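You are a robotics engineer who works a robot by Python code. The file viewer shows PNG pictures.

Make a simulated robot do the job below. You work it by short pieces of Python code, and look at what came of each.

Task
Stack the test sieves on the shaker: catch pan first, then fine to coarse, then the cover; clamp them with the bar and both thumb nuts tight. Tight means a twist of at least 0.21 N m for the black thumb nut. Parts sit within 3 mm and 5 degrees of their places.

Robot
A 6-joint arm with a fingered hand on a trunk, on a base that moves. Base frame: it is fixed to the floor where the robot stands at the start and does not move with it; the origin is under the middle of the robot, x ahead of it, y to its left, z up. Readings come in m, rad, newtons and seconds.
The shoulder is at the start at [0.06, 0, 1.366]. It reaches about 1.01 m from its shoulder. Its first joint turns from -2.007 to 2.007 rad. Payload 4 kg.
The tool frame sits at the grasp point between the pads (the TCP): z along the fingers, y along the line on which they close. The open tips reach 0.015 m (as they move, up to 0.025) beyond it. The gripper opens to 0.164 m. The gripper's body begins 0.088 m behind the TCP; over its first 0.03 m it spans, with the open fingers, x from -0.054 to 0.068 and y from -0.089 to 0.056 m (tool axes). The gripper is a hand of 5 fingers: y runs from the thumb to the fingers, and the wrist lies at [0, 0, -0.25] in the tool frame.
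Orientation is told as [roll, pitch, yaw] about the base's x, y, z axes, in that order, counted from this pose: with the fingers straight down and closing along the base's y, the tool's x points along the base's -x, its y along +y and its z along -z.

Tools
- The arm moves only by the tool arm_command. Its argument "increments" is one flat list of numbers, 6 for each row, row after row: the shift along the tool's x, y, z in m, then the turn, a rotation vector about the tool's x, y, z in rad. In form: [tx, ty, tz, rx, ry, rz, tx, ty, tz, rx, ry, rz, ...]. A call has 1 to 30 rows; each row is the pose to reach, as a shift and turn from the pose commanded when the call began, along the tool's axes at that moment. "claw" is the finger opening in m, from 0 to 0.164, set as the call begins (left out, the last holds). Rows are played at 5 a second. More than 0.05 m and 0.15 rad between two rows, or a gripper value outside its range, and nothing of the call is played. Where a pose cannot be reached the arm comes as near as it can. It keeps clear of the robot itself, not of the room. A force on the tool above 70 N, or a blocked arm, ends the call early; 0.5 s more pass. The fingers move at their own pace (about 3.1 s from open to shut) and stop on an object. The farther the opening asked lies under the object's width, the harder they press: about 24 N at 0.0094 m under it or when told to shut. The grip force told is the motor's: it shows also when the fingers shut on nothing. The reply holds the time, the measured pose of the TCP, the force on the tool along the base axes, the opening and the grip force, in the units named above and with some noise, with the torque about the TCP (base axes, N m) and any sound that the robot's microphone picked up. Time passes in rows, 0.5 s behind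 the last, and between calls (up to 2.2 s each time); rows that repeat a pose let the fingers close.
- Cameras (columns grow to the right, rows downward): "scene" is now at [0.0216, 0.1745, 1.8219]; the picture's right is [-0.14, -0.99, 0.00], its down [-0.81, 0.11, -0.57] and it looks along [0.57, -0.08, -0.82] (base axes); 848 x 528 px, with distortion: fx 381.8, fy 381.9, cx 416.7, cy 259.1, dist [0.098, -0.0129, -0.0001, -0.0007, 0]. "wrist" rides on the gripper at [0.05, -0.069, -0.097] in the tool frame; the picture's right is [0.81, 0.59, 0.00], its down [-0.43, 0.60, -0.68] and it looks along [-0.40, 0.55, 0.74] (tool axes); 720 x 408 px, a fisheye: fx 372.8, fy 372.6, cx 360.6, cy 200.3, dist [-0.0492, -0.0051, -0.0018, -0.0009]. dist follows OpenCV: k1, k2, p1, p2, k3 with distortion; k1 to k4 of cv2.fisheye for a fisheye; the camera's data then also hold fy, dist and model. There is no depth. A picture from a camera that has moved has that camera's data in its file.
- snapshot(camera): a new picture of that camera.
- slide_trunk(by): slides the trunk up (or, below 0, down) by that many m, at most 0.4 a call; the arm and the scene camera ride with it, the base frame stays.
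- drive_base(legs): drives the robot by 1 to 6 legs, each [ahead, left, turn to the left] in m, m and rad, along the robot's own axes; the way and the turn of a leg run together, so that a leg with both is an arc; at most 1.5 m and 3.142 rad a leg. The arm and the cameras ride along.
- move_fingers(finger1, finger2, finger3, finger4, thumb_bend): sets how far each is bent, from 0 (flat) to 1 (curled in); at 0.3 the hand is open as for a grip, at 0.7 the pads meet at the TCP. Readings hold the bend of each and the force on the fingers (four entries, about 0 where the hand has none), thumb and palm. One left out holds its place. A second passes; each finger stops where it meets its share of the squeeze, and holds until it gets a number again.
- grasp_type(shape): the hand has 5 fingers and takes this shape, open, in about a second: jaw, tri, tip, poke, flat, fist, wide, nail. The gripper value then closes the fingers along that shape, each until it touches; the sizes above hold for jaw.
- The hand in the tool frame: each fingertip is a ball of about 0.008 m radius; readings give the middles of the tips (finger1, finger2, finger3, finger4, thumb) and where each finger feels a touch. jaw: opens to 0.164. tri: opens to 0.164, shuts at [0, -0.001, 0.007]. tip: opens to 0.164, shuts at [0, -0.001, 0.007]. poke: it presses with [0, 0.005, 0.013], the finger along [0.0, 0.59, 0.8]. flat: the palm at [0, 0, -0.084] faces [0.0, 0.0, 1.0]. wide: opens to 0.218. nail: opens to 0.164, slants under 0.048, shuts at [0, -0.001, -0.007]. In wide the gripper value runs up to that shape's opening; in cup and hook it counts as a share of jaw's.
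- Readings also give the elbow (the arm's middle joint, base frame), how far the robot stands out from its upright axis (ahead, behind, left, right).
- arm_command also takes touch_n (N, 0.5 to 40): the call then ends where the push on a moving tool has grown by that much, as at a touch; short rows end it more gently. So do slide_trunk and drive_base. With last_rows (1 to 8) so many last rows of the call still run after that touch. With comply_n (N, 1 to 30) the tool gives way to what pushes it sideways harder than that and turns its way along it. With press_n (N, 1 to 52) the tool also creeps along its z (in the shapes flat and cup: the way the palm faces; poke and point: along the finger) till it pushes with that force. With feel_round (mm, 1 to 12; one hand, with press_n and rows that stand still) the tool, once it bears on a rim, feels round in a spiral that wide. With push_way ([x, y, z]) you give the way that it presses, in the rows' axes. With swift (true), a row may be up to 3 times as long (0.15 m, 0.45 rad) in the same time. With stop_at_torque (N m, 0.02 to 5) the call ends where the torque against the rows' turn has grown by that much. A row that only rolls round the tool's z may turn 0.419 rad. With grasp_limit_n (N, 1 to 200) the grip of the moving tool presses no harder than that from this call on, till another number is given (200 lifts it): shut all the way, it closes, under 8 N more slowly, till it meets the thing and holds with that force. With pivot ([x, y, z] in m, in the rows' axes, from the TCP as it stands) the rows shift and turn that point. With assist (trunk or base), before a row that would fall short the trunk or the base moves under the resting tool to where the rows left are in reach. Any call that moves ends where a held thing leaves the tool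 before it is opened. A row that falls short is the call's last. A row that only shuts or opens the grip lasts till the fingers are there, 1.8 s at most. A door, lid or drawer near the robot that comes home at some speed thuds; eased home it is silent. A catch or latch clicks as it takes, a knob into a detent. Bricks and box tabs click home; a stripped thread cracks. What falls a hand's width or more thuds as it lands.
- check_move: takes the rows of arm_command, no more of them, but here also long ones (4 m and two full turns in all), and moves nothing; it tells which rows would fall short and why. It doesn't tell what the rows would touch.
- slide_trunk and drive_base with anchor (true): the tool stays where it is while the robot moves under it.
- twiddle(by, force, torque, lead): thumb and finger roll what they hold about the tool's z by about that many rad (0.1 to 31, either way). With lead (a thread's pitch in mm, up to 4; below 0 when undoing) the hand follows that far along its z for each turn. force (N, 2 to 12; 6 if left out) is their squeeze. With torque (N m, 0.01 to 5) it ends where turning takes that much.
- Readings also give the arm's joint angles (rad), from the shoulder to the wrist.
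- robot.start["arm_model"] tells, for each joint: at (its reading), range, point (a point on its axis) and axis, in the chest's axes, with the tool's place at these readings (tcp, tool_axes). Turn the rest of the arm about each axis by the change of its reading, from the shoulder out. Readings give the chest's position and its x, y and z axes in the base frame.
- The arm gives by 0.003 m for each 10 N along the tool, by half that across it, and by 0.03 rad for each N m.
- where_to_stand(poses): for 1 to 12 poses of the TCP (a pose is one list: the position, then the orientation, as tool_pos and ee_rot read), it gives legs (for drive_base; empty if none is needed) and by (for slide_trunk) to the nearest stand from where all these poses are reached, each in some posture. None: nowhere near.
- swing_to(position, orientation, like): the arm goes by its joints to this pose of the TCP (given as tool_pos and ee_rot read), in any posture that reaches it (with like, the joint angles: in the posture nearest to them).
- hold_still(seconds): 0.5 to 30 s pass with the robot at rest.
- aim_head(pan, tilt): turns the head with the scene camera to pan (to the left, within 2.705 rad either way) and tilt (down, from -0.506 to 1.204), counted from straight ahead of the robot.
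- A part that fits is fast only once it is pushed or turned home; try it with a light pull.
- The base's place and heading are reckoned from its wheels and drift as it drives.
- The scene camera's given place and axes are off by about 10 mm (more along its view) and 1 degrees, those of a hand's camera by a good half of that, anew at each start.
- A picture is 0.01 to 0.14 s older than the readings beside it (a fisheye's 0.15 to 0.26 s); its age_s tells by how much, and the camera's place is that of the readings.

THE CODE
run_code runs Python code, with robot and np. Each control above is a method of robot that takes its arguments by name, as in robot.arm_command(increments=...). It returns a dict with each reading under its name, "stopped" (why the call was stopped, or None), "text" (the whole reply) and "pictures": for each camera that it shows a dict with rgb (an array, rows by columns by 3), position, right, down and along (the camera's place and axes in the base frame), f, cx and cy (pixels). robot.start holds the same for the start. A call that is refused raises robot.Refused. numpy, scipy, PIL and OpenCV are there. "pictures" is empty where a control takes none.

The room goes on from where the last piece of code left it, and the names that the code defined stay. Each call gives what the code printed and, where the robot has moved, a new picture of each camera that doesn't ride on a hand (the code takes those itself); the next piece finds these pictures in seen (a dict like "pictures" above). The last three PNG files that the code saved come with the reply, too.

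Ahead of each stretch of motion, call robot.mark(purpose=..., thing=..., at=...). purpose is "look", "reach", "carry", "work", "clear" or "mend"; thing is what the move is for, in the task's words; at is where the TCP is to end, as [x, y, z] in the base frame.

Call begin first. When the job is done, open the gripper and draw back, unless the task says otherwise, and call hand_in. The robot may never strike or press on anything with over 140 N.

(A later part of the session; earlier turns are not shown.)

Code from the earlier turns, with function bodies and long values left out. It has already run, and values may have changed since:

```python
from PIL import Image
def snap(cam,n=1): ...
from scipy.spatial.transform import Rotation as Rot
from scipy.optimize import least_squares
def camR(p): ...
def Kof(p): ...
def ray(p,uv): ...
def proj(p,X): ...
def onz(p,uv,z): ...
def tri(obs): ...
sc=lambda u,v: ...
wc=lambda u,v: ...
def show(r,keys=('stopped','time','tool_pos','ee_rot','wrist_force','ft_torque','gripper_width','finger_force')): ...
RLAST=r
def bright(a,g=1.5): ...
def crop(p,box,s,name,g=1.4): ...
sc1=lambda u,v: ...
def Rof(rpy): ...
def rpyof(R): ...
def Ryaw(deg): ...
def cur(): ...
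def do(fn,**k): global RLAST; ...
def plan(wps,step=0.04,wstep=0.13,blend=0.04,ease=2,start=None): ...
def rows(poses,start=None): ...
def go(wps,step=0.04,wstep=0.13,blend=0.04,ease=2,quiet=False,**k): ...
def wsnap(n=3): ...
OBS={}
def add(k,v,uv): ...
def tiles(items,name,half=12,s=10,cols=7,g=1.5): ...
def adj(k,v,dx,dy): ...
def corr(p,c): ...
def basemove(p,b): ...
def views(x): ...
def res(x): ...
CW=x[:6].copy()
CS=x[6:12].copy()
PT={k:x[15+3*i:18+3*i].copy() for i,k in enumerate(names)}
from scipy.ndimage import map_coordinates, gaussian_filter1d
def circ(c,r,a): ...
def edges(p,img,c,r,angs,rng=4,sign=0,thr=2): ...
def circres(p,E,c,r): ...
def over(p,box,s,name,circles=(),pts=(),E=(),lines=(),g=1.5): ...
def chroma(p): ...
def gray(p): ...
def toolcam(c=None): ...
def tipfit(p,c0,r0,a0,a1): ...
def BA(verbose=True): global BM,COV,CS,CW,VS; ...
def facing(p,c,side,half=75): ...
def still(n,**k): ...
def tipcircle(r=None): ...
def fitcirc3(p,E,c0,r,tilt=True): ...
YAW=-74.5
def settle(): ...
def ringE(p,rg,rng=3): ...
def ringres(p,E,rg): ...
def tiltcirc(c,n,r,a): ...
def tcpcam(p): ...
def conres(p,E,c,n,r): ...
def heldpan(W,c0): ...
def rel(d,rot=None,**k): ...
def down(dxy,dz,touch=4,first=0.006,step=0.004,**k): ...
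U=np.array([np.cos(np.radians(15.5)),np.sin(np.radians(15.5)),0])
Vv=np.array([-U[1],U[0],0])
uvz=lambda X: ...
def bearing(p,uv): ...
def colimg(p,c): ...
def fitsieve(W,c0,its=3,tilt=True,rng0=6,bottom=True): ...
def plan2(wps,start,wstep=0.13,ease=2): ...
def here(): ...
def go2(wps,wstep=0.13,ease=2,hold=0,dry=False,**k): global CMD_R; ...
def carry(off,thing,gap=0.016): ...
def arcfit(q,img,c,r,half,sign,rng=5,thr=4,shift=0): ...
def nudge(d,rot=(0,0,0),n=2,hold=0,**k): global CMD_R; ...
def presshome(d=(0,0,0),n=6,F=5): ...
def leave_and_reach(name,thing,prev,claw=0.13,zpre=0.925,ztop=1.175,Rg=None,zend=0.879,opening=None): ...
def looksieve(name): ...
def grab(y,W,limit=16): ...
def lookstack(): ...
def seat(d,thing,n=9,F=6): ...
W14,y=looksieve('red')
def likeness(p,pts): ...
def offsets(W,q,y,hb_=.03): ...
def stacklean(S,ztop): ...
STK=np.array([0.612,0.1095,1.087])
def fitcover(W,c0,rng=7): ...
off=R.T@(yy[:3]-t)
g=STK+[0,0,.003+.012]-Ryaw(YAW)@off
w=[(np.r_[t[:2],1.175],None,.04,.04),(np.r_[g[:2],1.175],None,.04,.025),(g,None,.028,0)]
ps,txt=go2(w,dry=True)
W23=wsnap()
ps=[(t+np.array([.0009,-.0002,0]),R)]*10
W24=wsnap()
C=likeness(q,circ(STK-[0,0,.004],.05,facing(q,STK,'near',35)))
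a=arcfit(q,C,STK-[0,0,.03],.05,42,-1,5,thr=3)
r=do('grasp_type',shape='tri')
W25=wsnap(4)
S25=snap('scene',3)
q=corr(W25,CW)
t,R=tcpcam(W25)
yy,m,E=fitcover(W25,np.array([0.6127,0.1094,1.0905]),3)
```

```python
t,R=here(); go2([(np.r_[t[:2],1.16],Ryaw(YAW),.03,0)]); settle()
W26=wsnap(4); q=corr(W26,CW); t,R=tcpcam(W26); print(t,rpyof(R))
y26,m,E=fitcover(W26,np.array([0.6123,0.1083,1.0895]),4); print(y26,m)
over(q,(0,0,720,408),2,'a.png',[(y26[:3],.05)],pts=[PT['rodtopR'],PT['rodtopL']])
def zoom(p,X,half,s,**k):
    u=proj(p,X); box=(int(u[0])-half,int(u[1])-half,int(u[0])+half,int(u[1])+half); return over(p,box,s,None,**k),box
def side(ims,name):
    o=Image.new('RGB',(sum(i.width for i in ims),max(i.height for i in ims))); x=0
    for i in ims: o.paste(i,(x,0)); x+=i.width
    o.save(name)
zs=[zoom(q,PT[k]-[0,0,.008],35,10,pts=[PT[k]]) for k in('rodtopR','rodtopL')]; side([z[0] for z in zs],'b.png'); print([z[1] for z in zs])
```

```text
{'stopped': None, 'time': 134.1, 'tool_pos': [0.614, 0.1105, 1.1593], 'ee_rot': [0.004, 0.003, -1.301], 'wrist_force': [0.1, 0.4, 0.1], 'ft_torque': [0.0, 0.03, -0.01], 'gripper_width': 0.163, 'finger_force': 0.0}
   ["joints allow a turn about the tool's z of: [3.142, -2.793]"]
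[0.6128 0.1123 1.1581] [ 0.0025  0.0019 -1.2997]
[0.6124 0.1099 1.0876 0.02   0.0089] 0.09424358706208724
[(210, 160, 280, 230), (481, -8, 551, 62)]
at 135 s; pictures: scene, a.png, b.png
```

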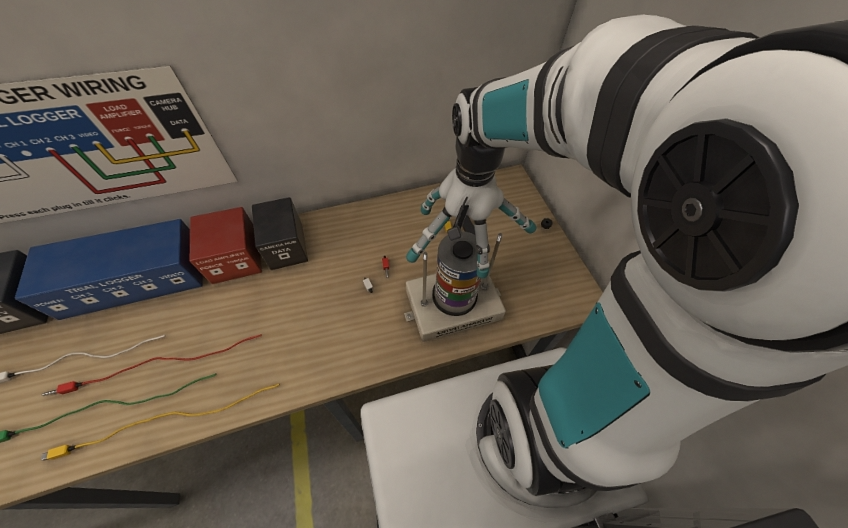

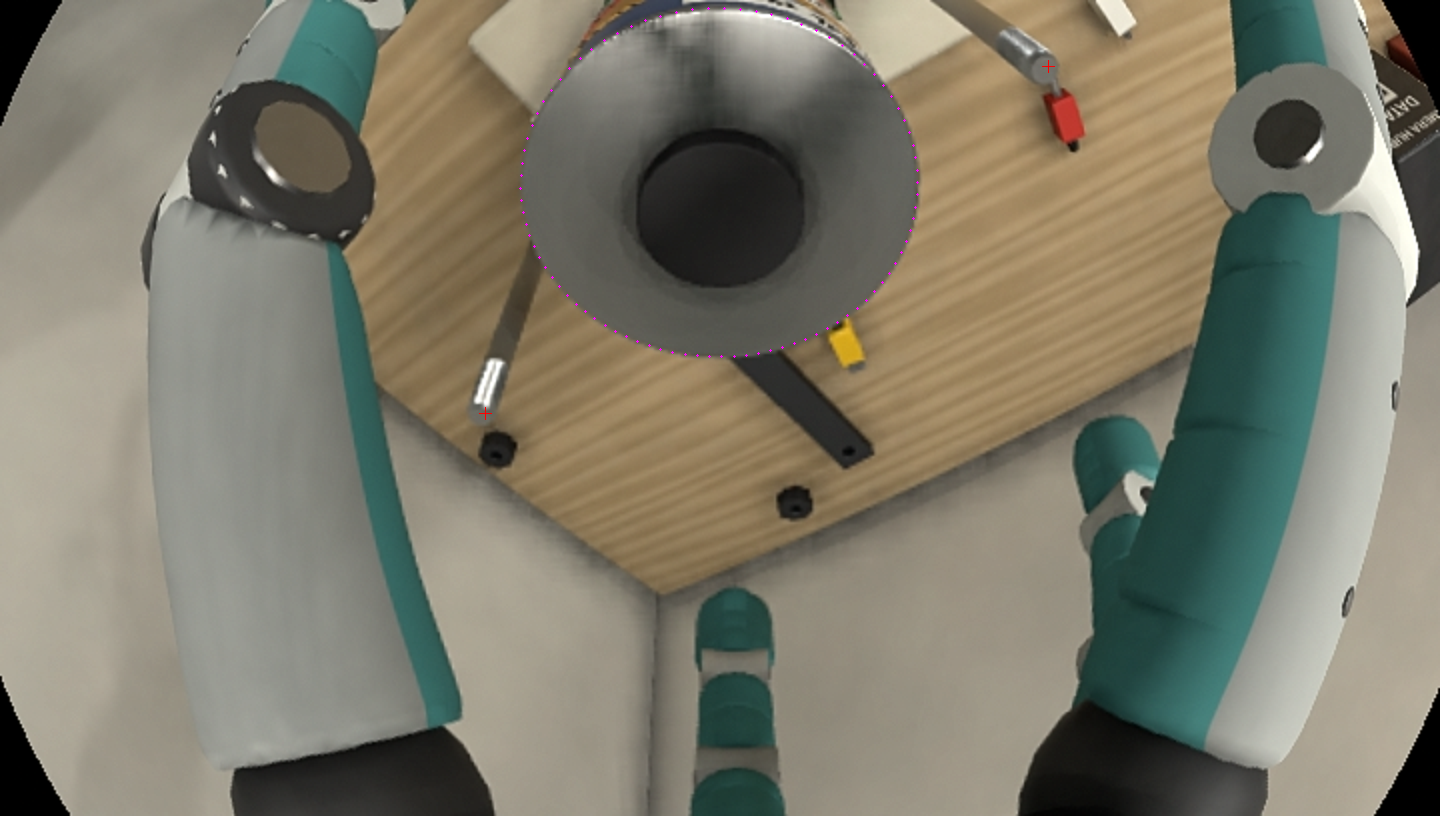

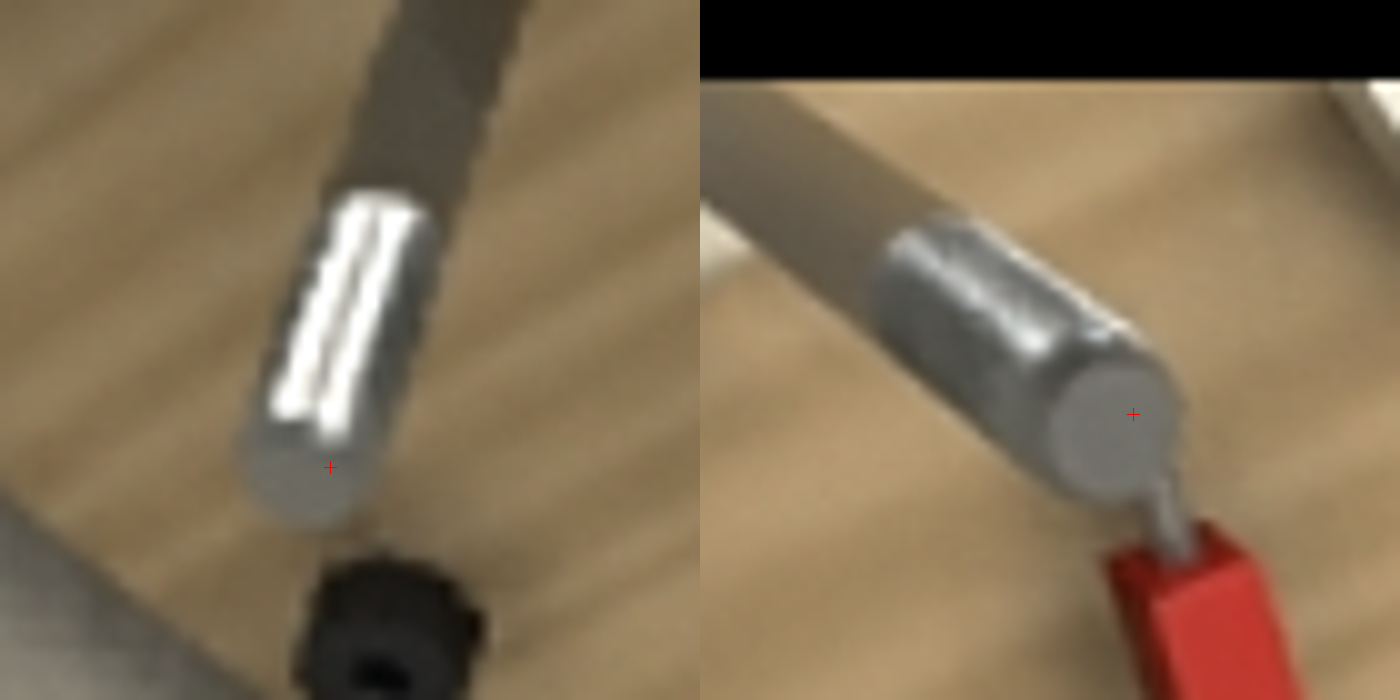

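```python
uR=np.array([210+30.7-.45,160+48.6-.45]); uL=np.array([481+41.2-.45,-8+42.8-.45]); q26=corr(W26,CW)
for z in(1.114,1.116,1.118,1.120):
    a,b=onz(q26,uR,z),onz(q26,uL,z); print(z,a,b,round(np.linalg.norm(a-b),4),round(np.degrees(np.arctan2(*(b-a)[1::-1])),2),(a+b)/2-y26[:3])
def rodedges(p,img,xy,z0,z1,rr=.004,n=25,rng=4,sign=0,thr=2):
    o=np.array(p['position']); d=np.array(xy)-o[:2]; d/=np.linalg.norm(d); s_=np.array([-d[1],d[0],0]); out=[]
    s=np.arange(-rng-1.5,rng+1.51,.25)
    for sg in(1,-1):
        X=np.array([[xy[0],xy[1],z] for z in np.linspace(z0,z1,n)])+sg*rr*s_
        uv=proj(p,X); t=proj(p,X+[0,0,1e-4])-uv; t/=np.linalg.norm(t,axis=1)[:,None]; nn=np.c_[t[:,1],-t[:,0]]
        nn*=np.sign(((proj(p,X+sg*1e-4*s_)-uv)*nn).sum(1))[:,None]
        for u,m_,tt in zip(uv,nn,t):
            if not(3<u[0]<716 and 3<u[1]<404): continue
            pr=np.mean([map_coordinates(img,[u[1]+s*m_[1]+k*tt[1],u[0]+s*m_[0]+k*tt[0]],order=1,mode='nearest') for k in(-1,0,1)],0)
            dd=gaussian_filter1d(pr,2.0,order=1,mode='nearest')*4; dd=np.abs(dd) if sign==0 else dd*sign; i=np.argmax(dd[6:-6])+6
            if dd[i]<thr or i in(6,len(s)-7): continue
            out.append([*(u+m_*(s[i]+.125*(dd[i-1]-dd[i+1])/(dd[i-1]-2*dd[i]+dd[i+1]-1e-9))),sg])
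    return np.array(out).reshape(-1,3)
def rodres(p,E,xy,rr):
    D=ray(p,E[:,:2]).reshape(-1,3)[:,:2]; D/=np.linalg.norm(D,axis=1)[:,None]; v=np.array(xy)-np.array(p['position'])[:2]
    return ((v[0]*D[:,1]-v[1]*D[:,0])-E[:,2]*rr)*1000
def rodfit(p,xy,z0,z1):
    E=rodedges(p,gray(p),xy,z0,z1,sign=1,rng=4); o=np.array(p['position'])[:2]; d=(xy-o)/np.linalg.norm(xy-o); s_=np.array([-d[1],d[0]])
    f=least_squares(lambda u:rodres(p,E,xy+u[0]*s_,u[1]),[0,.004],loss='cauchy',f_scale=.1,x_scale=.001); return f.x,s_,round(np.median(abs(f.fun)),2),len(E),E
a,b=onz(q26,uR,1.117),onz(q26,uL,1.117); q25=corr(W25,CW)
for p_,nm,cv in((q26,'26',y26),(q25,'25',yy)):
    sh=cv[:2]-y26[:2]
    print(nm,'R',rodfit(p_,a[:2]+sh,1.06,1.097)[:4],'L',rodfit(p_,b[:2]+sh,1.075 if nm=='26' else 1.04,1.097)[:4])
# bar
h1,h2=PT['barh1'],PT['barh2']; print((h1+h2)/2,np.linalg.norm(h1-h2),np.degrees(np.arctan2(*(h1-h2)[1::-1])))
cs=onz(VS['W2'],[wc(903,349),wc(954,353),wc(876,563),wc(836,562)],.858); print(cs,np.linalg.norm(cs[0]-cs[1]),np.linalg.norm(cs[2]-cs[3]),np.linalg.norm(cs[0]-cs[3]))
over(corr(S25,CS),(430,170,570,260),9,'c.png',pts=[h1,h2,PT['nutA'],PT['nutBh']])
```

```text
1.114 [0.6346 0.0325 1.114 ] [0.5908 0.1884 1.114 ] 0.162 105.7 [0.0003 0.0006 0.0264]
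1.116 [0.6332 0.0341 1.116 ] [0.59   0.1877 1.116 ] 0.1596 105.7 [-0.0009  0.001   0.0284]
1.118 [0.6317 0.0356 1.118 ] [0.5891 0.187  1.118 ] 0.1573 105.7 [-0.002   0.0015  0.0304]
1.12 [0.6302 0.0372 1.12  ] [0.5883 0.1863 1.12  ] 0.155 105.7 [-0.0032  0.0019  0.0324]
26 R (array([-0.0004,  0.0039]), array([0.726 , 0.6877]), np.float64(0.08), 48) L (array([-0.0002,  0.0039]), array([-0.6385,  0.7696]), np.float64(0.03), 50)
25 R (array([-0.0004,  0.0039]), array([0.7213, 0.6926]), np.float64(0.08), 46) L (array([-0.0004,  0.004 ]), array([-0.6495,  0.7604]), np.float64(0.04), 48)
[0.8866 0.0617 0.8574] 0.15801940585762175 18.649179742732503
[[0.8003 0.0154 0.858 ]
 [0.7907 0.0427 0.858 ]
 [0.9703 0.1058 0.858 ]
 [0.9795 0.0779 0.858 ]] 0.028942804507354057 0.02932945777412127 0.1897856068216638
at 135 s; pictures: c.png
```

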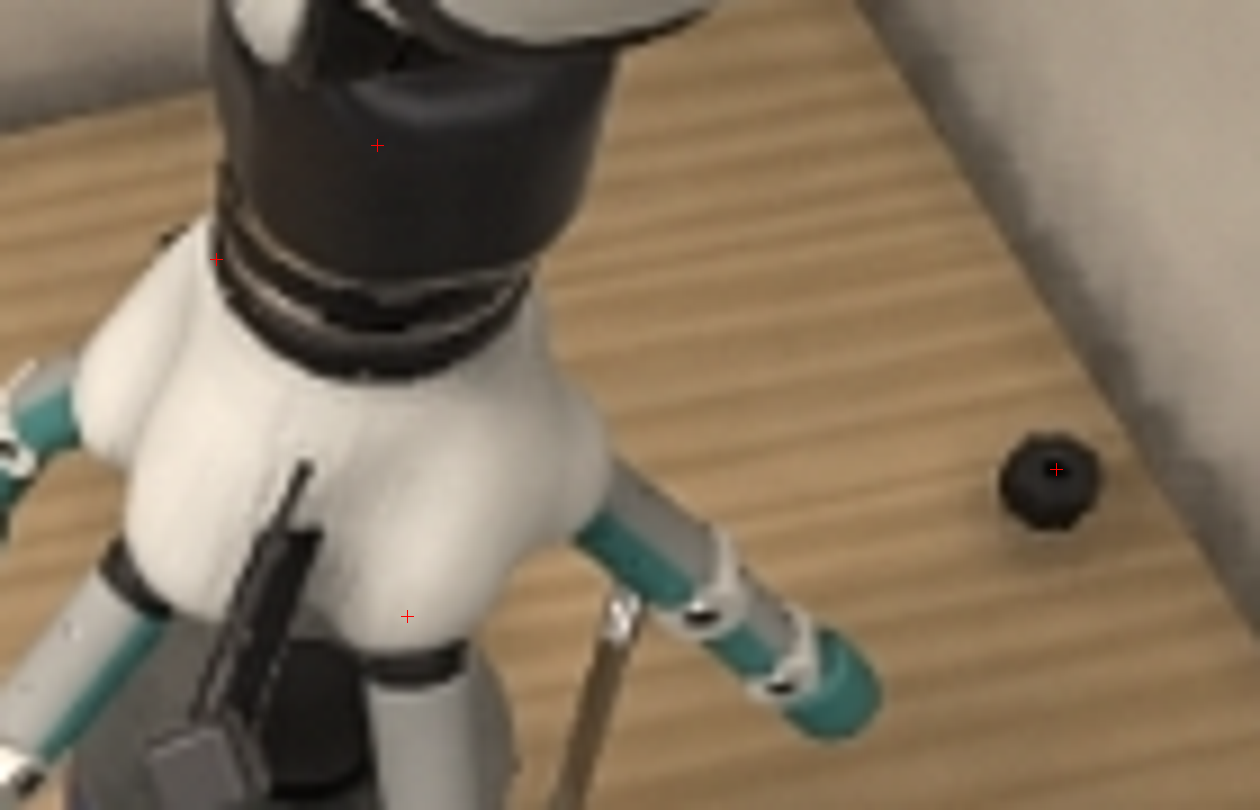

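```python
bc=(h1+h2)/2; BY=18.65-180; Rb=Ryaw(BY)
for nm,uvs,z in(('yellow plug',[wc(972,436),wc(1001,456),wc(980,486),wc(953,474),wc(956,488),wc(993,433)],.86),('green plug',[wc(934,277),wc(988,262),wc(990,304),wc(1042,306),wc(1056,287)],.86)):
    print(nm,(onz(VS['W2'],uvs,z)-bc)@Rb)
print('nutA',(PT['nutA']-bc)@Rb)
t,R=here(); g=bc-Rb@np.array([0,-.002,0]); g[2]=0.90
w=[(np.r_[t[:2]+0.14*U[:2]-0.02*Vv[:2],1.165],Ryaw(YAW-25),.04,.04),(np.r_[g[:2],0.96],Rb,.04,.025),(g,None,.03,0)]
ps,txt=go2(w,dry=True,wstep=.14); print(len(ps),txt)
for p_,R_ in ps:
    tips=p_+(R_@np.array([[.113,-.037,-.005],[-.113,-.037,-.005],[0,-.09,.015],[.05,-.069,-.097]]).T).T
    print(p_,[round(min(np.linalg.norm((x_-PT[k])[:2]) for k in('rodtopL','rodtopR')),3) for x_ in tips])
```

```text
yellow plug [[-0.0385 -0.0421 -0.0026]
 [-0.0228 -0.0675 -0.0026]
 [ 0.0053 -0.0631 -0.0026]
 [-0.005  -0.0405 -0.0026]
 [ 0.0079 -0.0469 -0.0026]
 [-0.0419 -0.0549 -0.0026]]
green plug [[-0.1437  0.012  -0.0026]
 [-0.156  -0.0135 -0.0026]
 [-0.1317 -0.0222 -0.0026]
 [-0.1345 -0.0522 -0.0026]
 [-0.1472 -0.0561 -0.0026]]
nutA [ 0.0998  0.0672 -0.0091]
15 every row is in reach
fingertips at the last pose, as now bent (base frame): [[0.984, 0.129, 0.913], [0.961, 0.006, 0.895], [0.862, -0.028, 0.894], [0.771, 0.056, 0.913], [0.86, 0.143, 0.896]]
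[0.6285 0.1143 1.1589] [np.float64(0.035), np.float64(0.044), np.float64(0.106), np.float64(0.056)]
[0.6599 0.1183 1.1604] [np.float64(0.042), np.float64(0.037), np.float64(0.083), np.float64(0.029)]
[0.699  0.1234 1.1623] [np.float64(0.087), np.float64(0.042), np.float64(0.068), np.float64(0.043)]
[0.735  0.1264 1.1602] [np.float64(0.134), np.float64(0.057), np.float64(0.076), np.float64(0.083)]
[0.7621 0.1237 1.1466] [np.float64(0.174), np.float64(0.069), np.float64(0.096), np.float64(0.119)]
[0.781  0.1157 1.1224] [np.float64(0.206), np.float64(0.074), np.float64(0.115), np.float64(0.147)]
[0.7982 0.1067 1.0961] [np.float64(0.237), np.float64(0.079), np.float64(0.136), np.float64(0.175)]
[0.8154 0.0976 1.0698] [np.float64(0.268), np.float64(0.086), np.float64(0.159), np.float64(0.203)]
[0.8326 0.0886 1.0435] [np.float64(0.299), np.float64(0.095), np.float64(0.181), np.float64(0.232)]
[0.8498 0.0795 1.0172] [np.float64(0.32), np.float64(0.106), np.float64(0.202), np.float64(0.253)]
[0.867  0.0705 0.991 ] [np.float64(0.34), np.float64(0.12), np.float64(0.224), np.float64(0.274)]
[0.8819 0.0626 0.9642] [np.float64(0.358), np.float64(0.134), np.float64(0.246), np.float64(0.294)]
[0.8872 0.0598 0.9356] [np.float64(0.364), np.float64(0.139), np.float64(0.252), np.float64(0.3)]
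[0.8872 0.0598 0.9119] [np.float64(0.364), np.float64(0.139), np.float64(0.252), np.float64(0.3)]
[0.8872 0.0598 0.9   ] [np.float64(0.364), np.float64(0.139), np.float64(0.252), np.float64(0.3)]
at 135 s; pictures: scene
```

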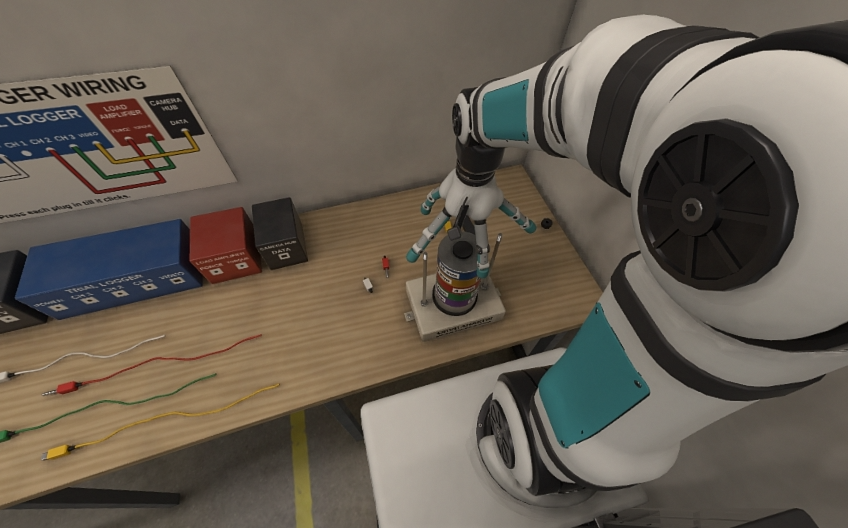

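```python
g=bc-Rb@np.array([0,-.003,0]); g[2]=0.895
w=[(np.r_[t[:2]+0.15*U[:2]-0.02*Vv[:2],1.165],Ryaw(YAW-25),.04,.04),(np.r_[g[:2],0.955],Rb,.04,.025),(g,None,.03,0)]
robot.mark(purpose='reach',thing='bar',at=[g[0],g[1],0.866])
go2(w,wstep=.14,claw=0.048); settle(); print(RLAST['fingertips'],RLAST['bend'])
W27=wsnap(4); S27=snap('scene',3); q=corr(W27,CW); t,R=tcpcam(W27); print(t,rpyof(R))
over(q,(0,0,720,408),2,'a.png',[(h1,.005),(h2,.005)],lines=[(cs[0],cs[3]),(cs[1],cs[2])])
crop(S27,(410,120,540,260),7,'b.png')
```

```text
{'stopped': None, 'time': 139.0, 'tool_pos': [0.889, 0.0565, 0.8979], 'ee_rot': [0.0, 0.0, -2.816], 'wrist_force': [0.0, 0.4, 0.3], 'ft_torque': [0.0, -0.01, 0.01], 'gripper_width': 0.049, 'finger_force': 0.0}
   ["joints allow a turn about the tool's z of: [1.745, -4.189]"]
[[0.1135, -0.0365, -0.0112], [0.0189, 0.026, 0.0052], [-0.0183, 0.0258, 0.0053], [-0.1086, -0.0348, -0.0069], [-0.0001, -0.0326, 0.0058]] [0.0, 0.58, 0.59, 0.07, 0.58]
[0.8905 0.0573 0.8971] [-0.0007  0.0014 -2.8172]
at 139 s; pictures: scene, a.png, b.png
```

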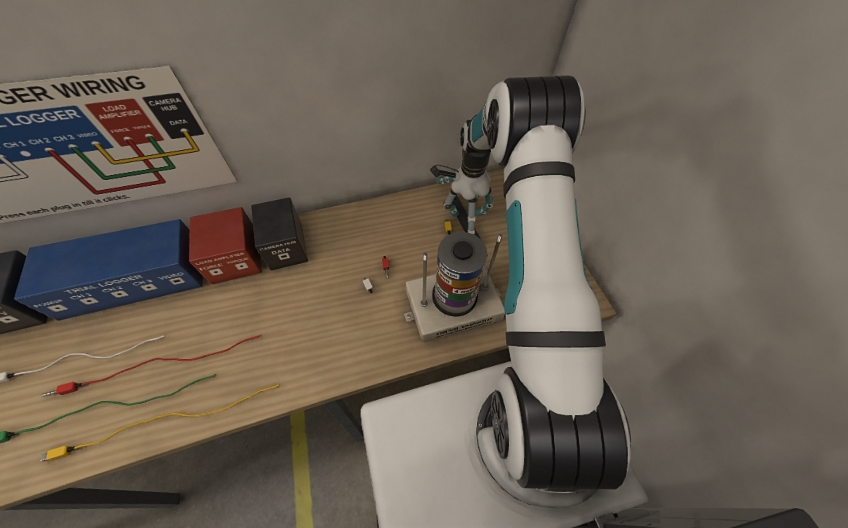

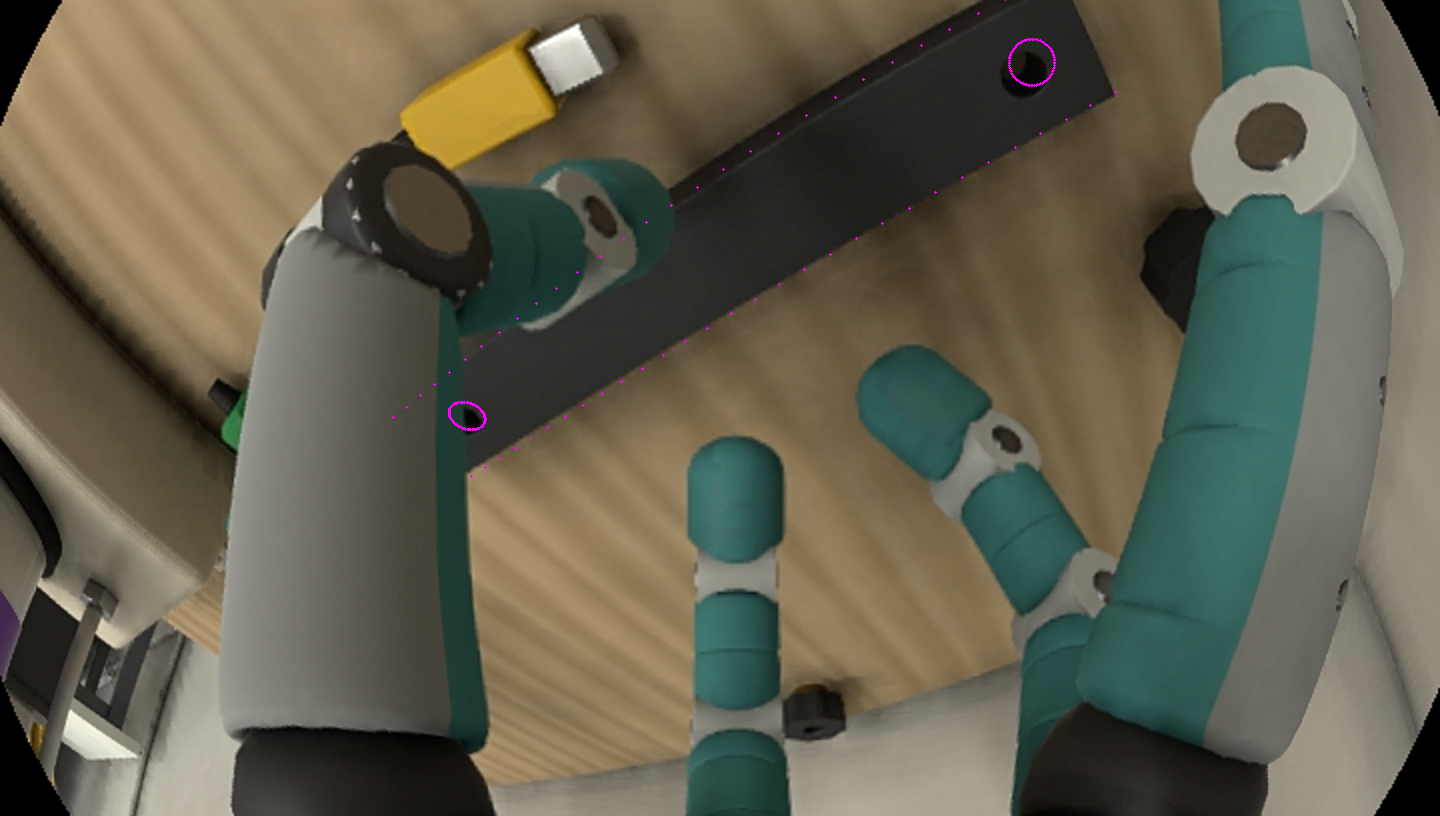

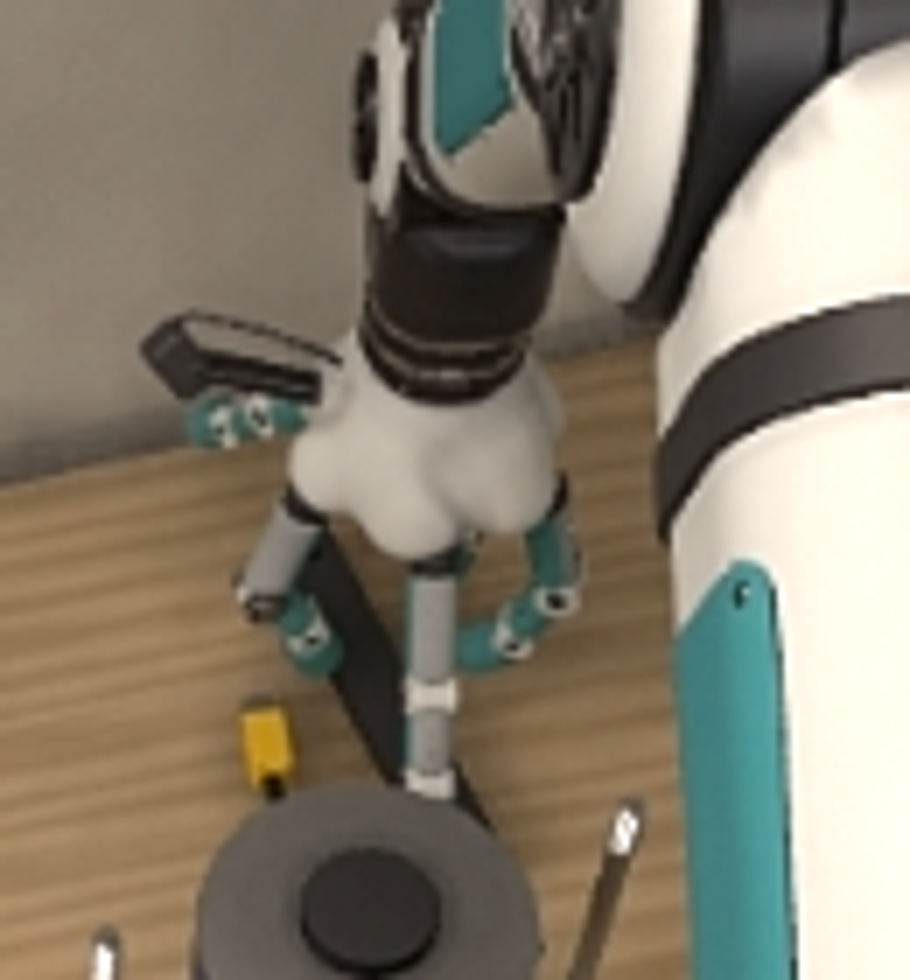

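```python
def lineedges(p,img,A_,B_,outv,n=30,rng=4,sign=1,thr=3):
    X=np.linspace(A_,B_,n); uv=proj(p,X); d=(np.array(B_)-A_)/np.linalg.norm(np.array(B_)-A_)
    t=proj(p,X+1e-4*d)-uv; t/=np.linalg.norm(t,axis=1)[:,None]; nn=np.c_[t[:,1],-t[:,0]]; nn*=np.sign(((proj(p,X+1e-4*np.array(outv))-uv)*nn).sum(1))[:,None]
    s=np.arange(-rng-1.5,rng+1.51,.25); out=[]
    for u,m_,tt in zip(uv,nn,t):
        if not(4<u[0]<715 and 4<u[1]<403): continue
        pr=np.mean([map_coordinates(img,[u[1]+s*m_[1]+k*tt[1],u[0]+s*m_[0]+k*tt[0]],order=1,mode='nearest') for k in(-1,0,1)],0)
        dd=gaussian_filter1d(pr,2.0,order=1,mode='nearest')*4; dd=np.abs(dd) if sign==0 else dd*sign; i=np.argmax(dd[6:-6])+6
        if dd[i]<thr or i in(6,len(s)-7): continue
        out.append(u+m_*(s[i]+.125*(dd[i-1]-dd[i+1])/(dd[i-1]-2*dd[i]+dd[i+1]-1e-9)))
    return np.array(out).reshape(-1,2)
ex,ey=Rb[:,0],Rb[:,1]; G=gray(W27); zt=0.8585; b0=np.r_[bc[:2],zt]
Ef=lineedges(q,G,b0-.07*ex+.0145*ey,b0+.09*ex+.0145*ey,ey); En=lineedges(q,G,b0+.01*ex-.0145*ey-[0,0,.008],b0+.07*ex-.0145*ey-[0,0,.008],-ey,rng=5)
Ent=lineedges(q,G,b0+.01*ex-.0145*ey,b0+.07*ex-.0145*ey,-ey,rng=5,sign=-1,thr=1.5); Ee=lineedges(q,G,b0+.094*ex-.01*ey,b0+.094*ex+.012*ey,ex,rng=5)
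hc=onz(q,wc(1025,73),zt); Eh=edges(q,G,hc,.0048,np.linspace(0,6.28,30),3,1,1.5)
L=lambda E,z:(onz(q,E,z)-b0)@Rb
for nm,E_,z in(('far',Ef,zt),('near top',Ent,zt),('near bottom',En,.8505)):
    P_=L(E_,z); k=np.polyfit(P_[:,0],P_[:,1],1); print(nm,len(P_),k,np.std(P_[:,1]-np.polyval(k,P_[:,0])))
print('end',np.median(L(Ee,zt)[:,0]))
f=least_squares(lambda u:circres(q,Eh,[u[0],u[1],zt],u[2]),[*hc[:2],.0048],loss='cauchy',f_scale=.3,x_scale=.001); print('hole',(np.r_[f.x[:2],zt]-b0)@Rb,f.x[2])
print('plug',L([wc(554,116),wc(455,165),wc(607,72),wc(560,93)],.862),'\ntcp',(t-b0)@Rb)
a,_=zoom(q,hc,35,10,E=np.vstack([Ef,En,Ent,Ee,Eh]),g=3); b,_=zoom(q,h2,35,10,E=Ef,g=3); side([a,b],'a.png')
```

```text
far 28 [0.0027 0.0143] 5.8829977033855644e-05
near top 30 [ 0.0053 -0.0137] 5.0518155319960045e-05
near bottom 30 [ 0.0046 -0.0146] 3.553852102105142e-05
end 0.09272466700709664
hole [0.0758 0.0006 0.    ] 0.005026083955914751
plug [[-0.0023 -0.0442 -0.0035]
 [-0.0247 -0.0499 -0.0035]
 [ 0.0111 -0.0445 -0.0035]
 [ 0.0017 -0.047  -0.0035]] 
tcp [ 0.0023  0.0054 -0.0386]
at 139 s; pictures: a.png
```

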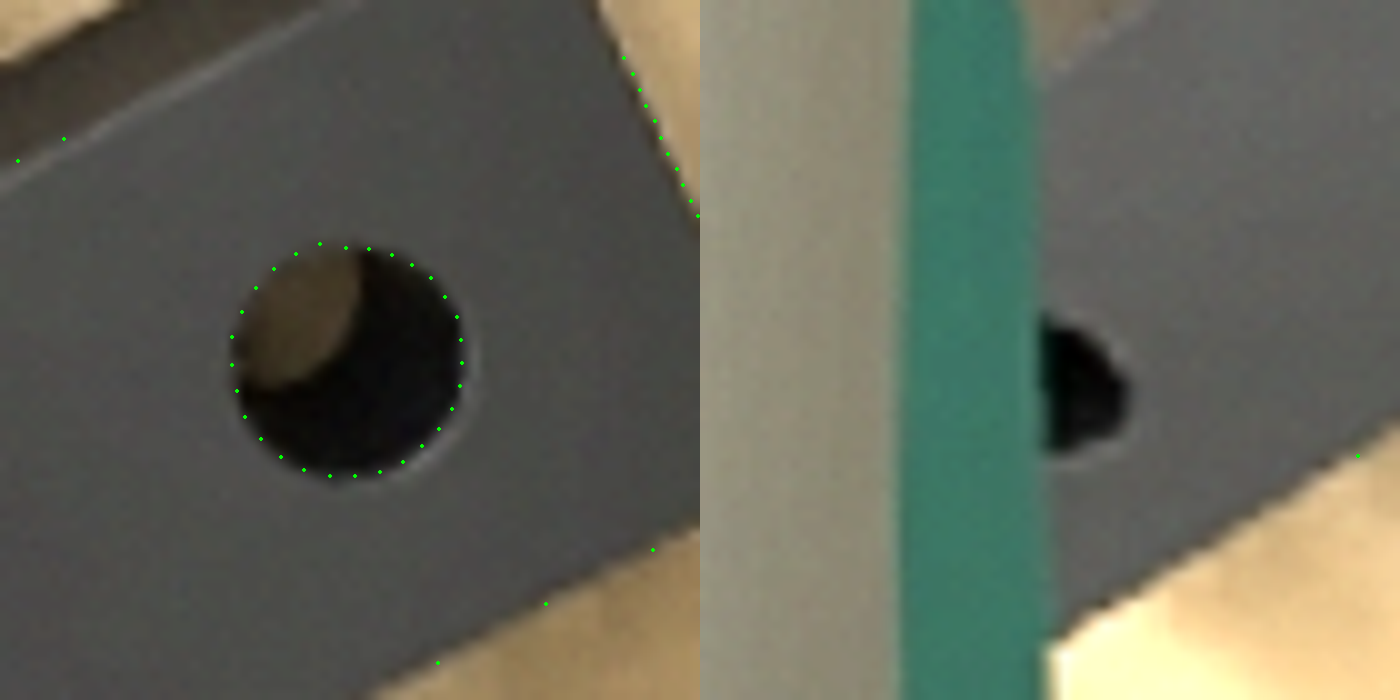

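```python
print('hole2 edge',L([(zoom(q,h2,35,10)[1][0]+43.0-.45,zoom(q,h2,35,10)[1][1]+39.5-.45)]*2,zt)[0])
Rb2=Rb@Rot.from_rotvec([0,0,.0035]).as_matrix()
t,R=here(); g=b0+Rb@np.array([-.003,.003,0]); g[2]=0.8685; d=g-t
go2([(t+np.array([d[0],d[1],d[2]*.45]),Rb2,.012,.015),(g,None,.012,0)])
print(RLAST['finger forces'])
Wg=wsnap(2); qg=corr(Wg,CW); t,R=tcpcam(Wg); Ef=lineedges(qg,gray(Wg),b0+.035*ex+.0145*ey,b0+.085*ex+.0145*ey,ey,rng=7); P_=(onz(qg,Ef,zt)-t)@R; print('far edge in tool',np.polyfit(P_[:,0],P_[:,1],1),t)
over(qg,(0,0,720,408),2,'a.png',E=Ef)
```

```text
hole2 edge [-0.0767  0.0036  0.    ]
{'stopped': None, 'time': 140.8, 'tool_pos': [0.8826, 0.0583, 0.8688], 'ee_rot': [0.0, 0.0, -2.816], 'wrist_force': [-0.1, 0.2, -0.7], 'ft_torque': [-0.05, 0.02, 0.01], 'gripper_width': 0.049, 'finger_force': 0.1}
   ["joints allow a turn about the tool's z of: [1.745, -4.189]"]
[0.0, 0.0, 0.0, 0.0, 0.1, 0.0]
far edge in tool [-0.      0.0119] [0.8834 0.058  0.869 ]
at 141 s; pictures: scene, a.png
```

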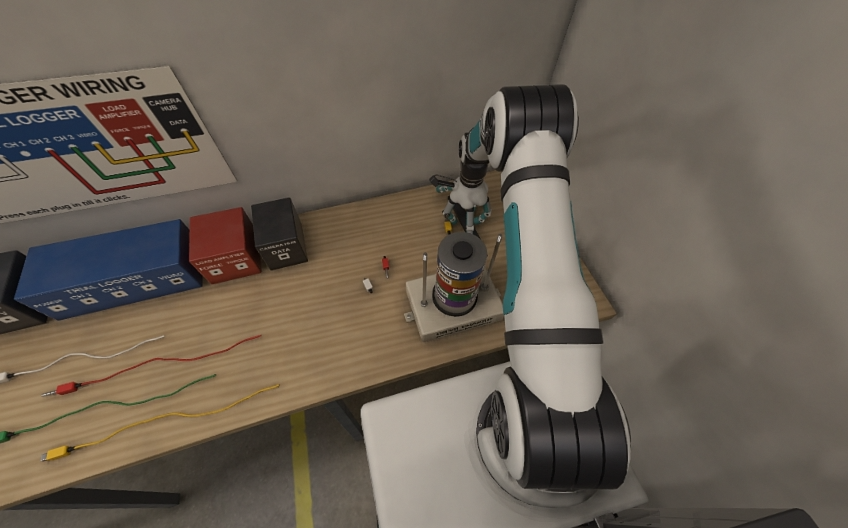

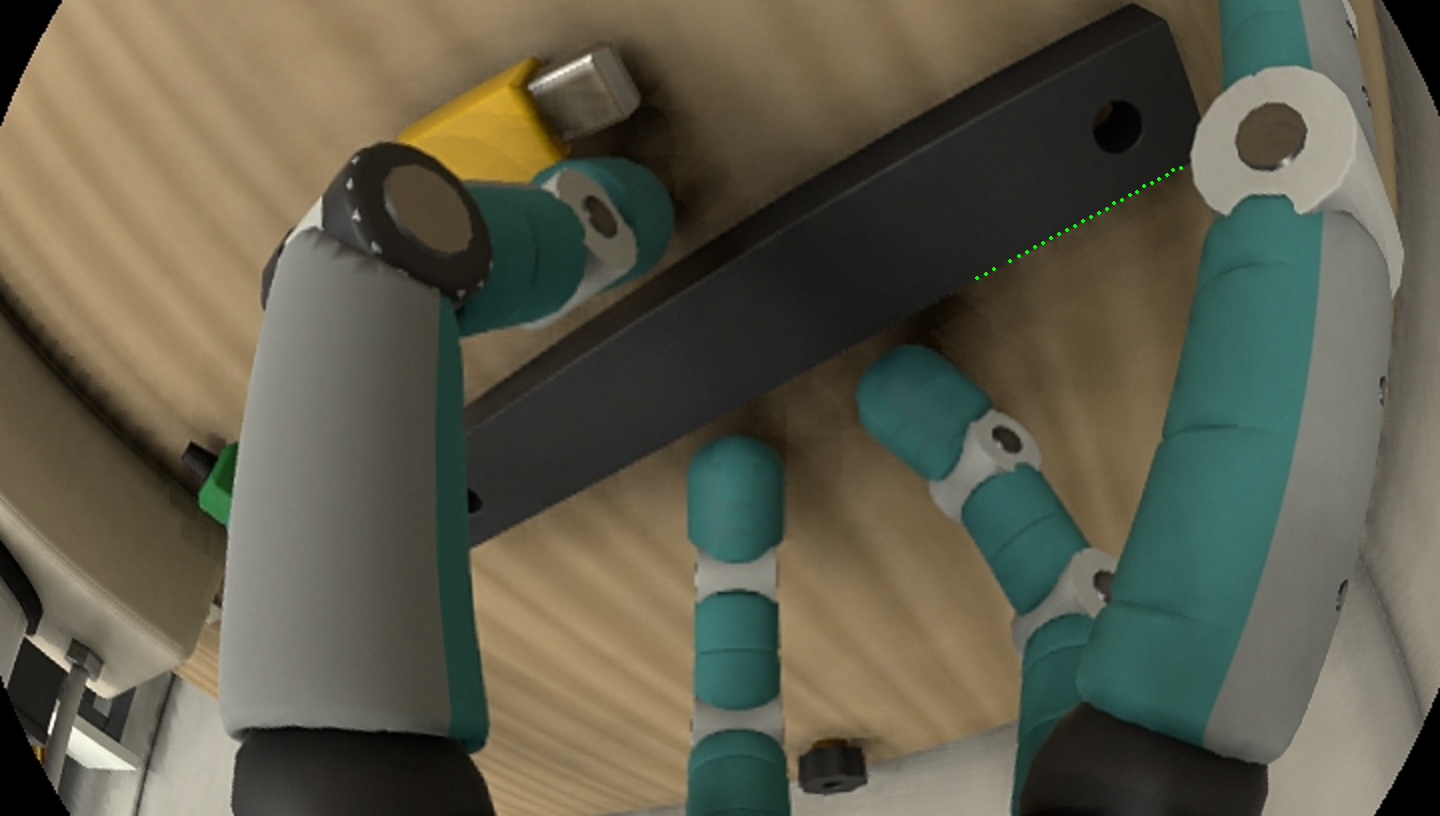

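```python
r=still(7,press_n=3); show(r); print(r['finger forces'],here()[0])
r=still(2,claw=0.012,grasp_limit_n=12); show(r); print(r['finger forces'],r['fingertips'])
def fitbar(W,y0,rng=5):
    """bar in the tool frame: x,y,z of top centre, rotvec; half spacing HS fixed"""
    q=toolcam(CW); q['rgb']=W['rgb']; G=gray(W); y=np.array(y0,float)
    for it in range(2):
        Rm=Rot.from_rotvec(y[3:6]).as_matrix(); T=lambda v:y[:3]+Rm@np.array(v); e=Rm.T; rg=rng if it==0 else 2
        Es=dict(far=np.vstack([lineedges(q,G,T([.035,HW,0]),T([.083,HW,0]),e[1],20,rg,0),lineedges(q,G,T([-.058,HW,0]),T([-.035,HW,0]),e[1],10,rg,0)]),
            nb=np.vstack([lineedges(q,G,T([.02,-HW,TH]),T([.09,-HW,TH]),-e[1],20,rg,0)]),
            nt=np.vstack([lineedges(q,G,T([.02,-HW,0]),T([.09,-HW,0]),-e[1],20,2.5,-1,1),lineedges(q,G,T([-.04,-HW,0]),T([-.02,-HW,0]),-e[1],8,2.5,-1,1)]),
            h=edges(q,G,T([HS,0,0]),.005,np.linspace(0,6.28,30),rg,1,1.5))
        def rs(y):
            Rm=Rot.from_rotvec(y[3:6]).as_matrix(); o=Rm.T@(q['position']-y[:3])
            def loc(E,z):
                if len(E)==0: return np.zeros((0,3))
                D=ray(q,E).reshape(-1,3)@Rm; return o+D*((z-o[2])/D[:,2])[:,None]
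            h=loc(Es['h'],0)
            return np.r_[loc(Es['far'],0)[:,1]-HW,loc(Es['nb'],TH)[:,1]+HW,loc(Es['nt'],0)[:,1]+HW,np.hypot(h[:,0]-HS,h[:,1])-.005,(y[3:5]-y0[3:5])*.01,(y[2]-y0[2])*.3]*1000
        f=least_squares(rs,y,loss='soft_l1',f_scale=.15,x_scale=[.001]*3+[.01]*3); y=f.x
    return y,round(np.median(abs(f.fun)),3),np.vstack(list(Es.values())),q
HW,TH,HS=.014,.009,.079
W28=wsnap(4); t,R=tcpcam(W28); yb,m,E,qt=fitbar(W28,np.array([0,-.002,t[2]-zt,0,0,0])); print(t,yb,m)
over(qt,(0,0,720,408),2,'a.png',E=E,g=2)
```

```text
{'stopped': None, 'time': 142.7, 'tool_pos': [0.8827, 0.0567, 0.8662], 'ee_rot': [0.001, 0.002, -2.816], 'wrist_force': [0.9, -0.1, 3.8], 'ft_torque': [-0.08, -0.07, -0.03], 'gripper_width': 0.048, 'finger_force': 0.1}
   ['mean force: [-0.12, -0.05, 1.87]', 'touch: [-, [0.018, 0.0257, 0.0159], [-0.0194, 0.0243, 0.0159], -, -]', "joints allow a turn about the tool's z of: [1.745, -4.189]"]
[0.1, 2.8, 0.8, 0.0, 0.0, 0.0] [0.8831 0.0591 0.8657]
{'stopped': None, 'time': 144.1, 'tool_pos': [0.883, 0.0565, 0.8652], 'ee_rot': [0.0, 0.002, -2.816], 'wrist_force': [1.2, -0.3, 2.2], 'ft_torque': [0.04, -0.02, -0.02], 'gripper_width': 0.0301, 'finger_force': 11.8}
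   ['mean force: [0.5, -0.38, 3.42]', 'touch: [-, [0.0124, 0.0122, 0.0077], [-0.0122, 0.0119, 0.0063], -, [0.0006, -0.0168, 0.0059]]', "joints allow a turn about the tool's z of: [1.745, -4.189]"]
[0.0, 7.6, 5.3, 0.0, 11.6, 0.1] [[0.1012, -0.033, -0.0012], [0.0119, 0.0171, 0.0058], [-0.0115, 0.0176, 0.0062], [-0.099, -0.0324, 0.0012], [0.0006, -0.0223, 0.0063]]
[0.8837 0.0593 0.8657] [-0.0011 -0.0052  0.0011  0.0673 -0.0027  0.0062] 0.046
at 144 s; pictures: scene, a.png
```

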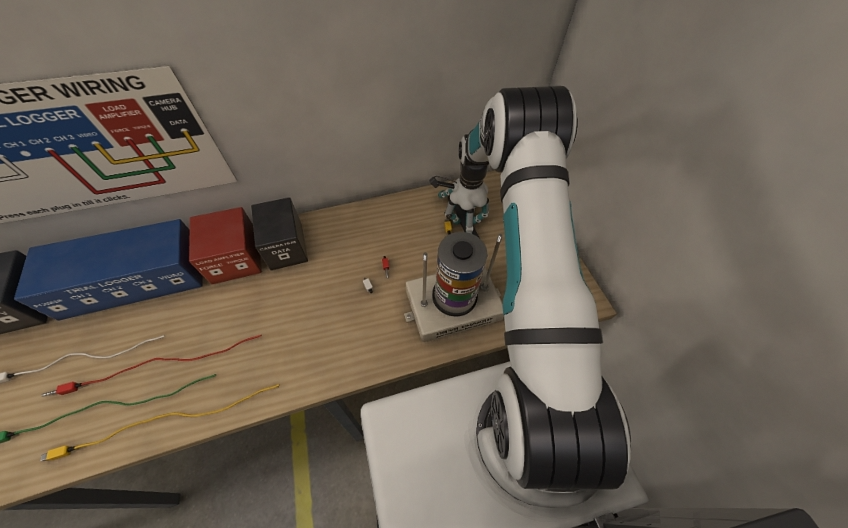

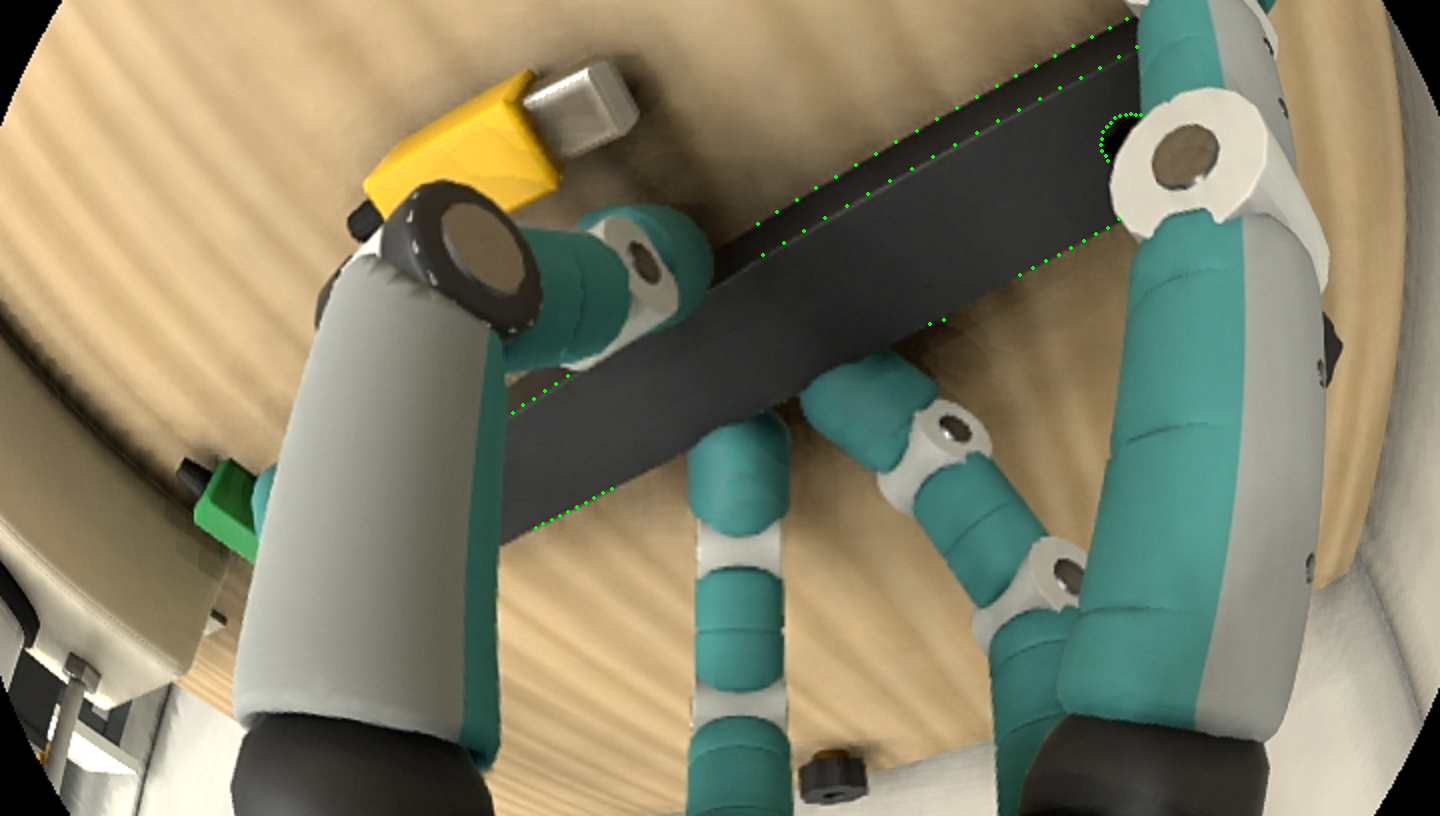

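```python
print(RLAST['bend'])
def baredges(W,y,rg=3):
    q=toolcam(CW); q['rgb']=W['rgb']; G=gray(W); Rm=Rot.from_rotvec(y[3:6]).as_matrix(); T=lambda v:y[:3]+Rm@np.array(v); e=Rm.T
    return q,dict(far=np.vstack([lineedges(q,G,T([.035,HW,0]),T([.07,HW,0]),e[1],20,rg,0),lineedges(q,G,T([-.056,HW,0]),T([-.035,HW,0]),e[1],10,rg,0)]),
            nb=np.vstack([lineedges(q,G,T([.02,-HW,TH]),T([.088,-HW,TH]),-e[1],20,rg,0)]),
            nt=np.vstack([lineedges(q,G,T([.02,-HW,0]),T([.085,-HW,0]),-e[1],20,2.5,-1,1),lineedges(q,G,T([-.04,-HW,0]),T([-.028,-HW,0]),-e[1],8,2.5,-1,1)]),
            h=edges(q,G,T([HS,0,0]),.005,np.linspace(0,6.28,40),rg,1,1.5))
def barres(q,Es,y,hw,th):
    Rm=Rot.from_rotvec(y[3:6]).as_matrix(); o=Rm.T@(q['position']-y[:3])
    def loc(E,z):
        if len(E)==0: return np.zeros((0,3))
        D=ray(q,E).reshape(-1,3)@Rm; return o+D*((z-o[2])/D[:,2])[:,None]
    h=loc(Es['h'],0)
    return np.r_[loc(Es['far'],0)[:,1]-hw,loc(Es['nb'],th)[:,1]+hw,loc(Es['nt'],0)[:,1]+hw,np.hypot(h[:,0]-HS,h[:,1])-.005]*1000
qt,Es=baredges(W28,yb)
for z in(.003,.005,.006,.007):
    f=least_squares(lambda u:barres(qt,Es,np.array([u[0],u[1],z,0,u[5],u[2]]),u[3],u[4]),[0,-.003,0,.014,.009,0],loss='cauchy',f_scale=.15,x_scale=.001); print(z,f.x,f.cost)
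# the height of the bar's top from the far-apart views W1, W2, W27
print(tri([(VS['W1'],OBS['barh1']['W1']),(corr(W27,CW),wc(1025,73)),(corr(W26,CW),wc(848,451)),(corr(W14,CW),wc(650,644))]))
```

```text
[0.15, 0.64, 0.64, 0.18, 0.62]
0.003 [-0.0005 -0.0041  0.0076  0.0136  0.0106 -0.0047] 0.38197007483672646
0.005 [ 0.     -0.0027  0.0073  0.0139  0.0108 -0.0044] 0.334638324597495
0.006 [ 0.0003 -0.002   0.0075  0.014   0.0109 -0.0045] 0.31144974863950686
0.007 [ 0.0005 -0.0014  0.0077  0.0142  0.011  -0.0048] 0.28224453624049506
(array([0.959 , 0.085 , 0.8595]), [array([ 0.5, -0.4]), array([1. , 1.9]), array([0.4, 0.6]), array([ 0.2, -0.7])])
at 144 s; pictures: none, as the robot has not moved
```

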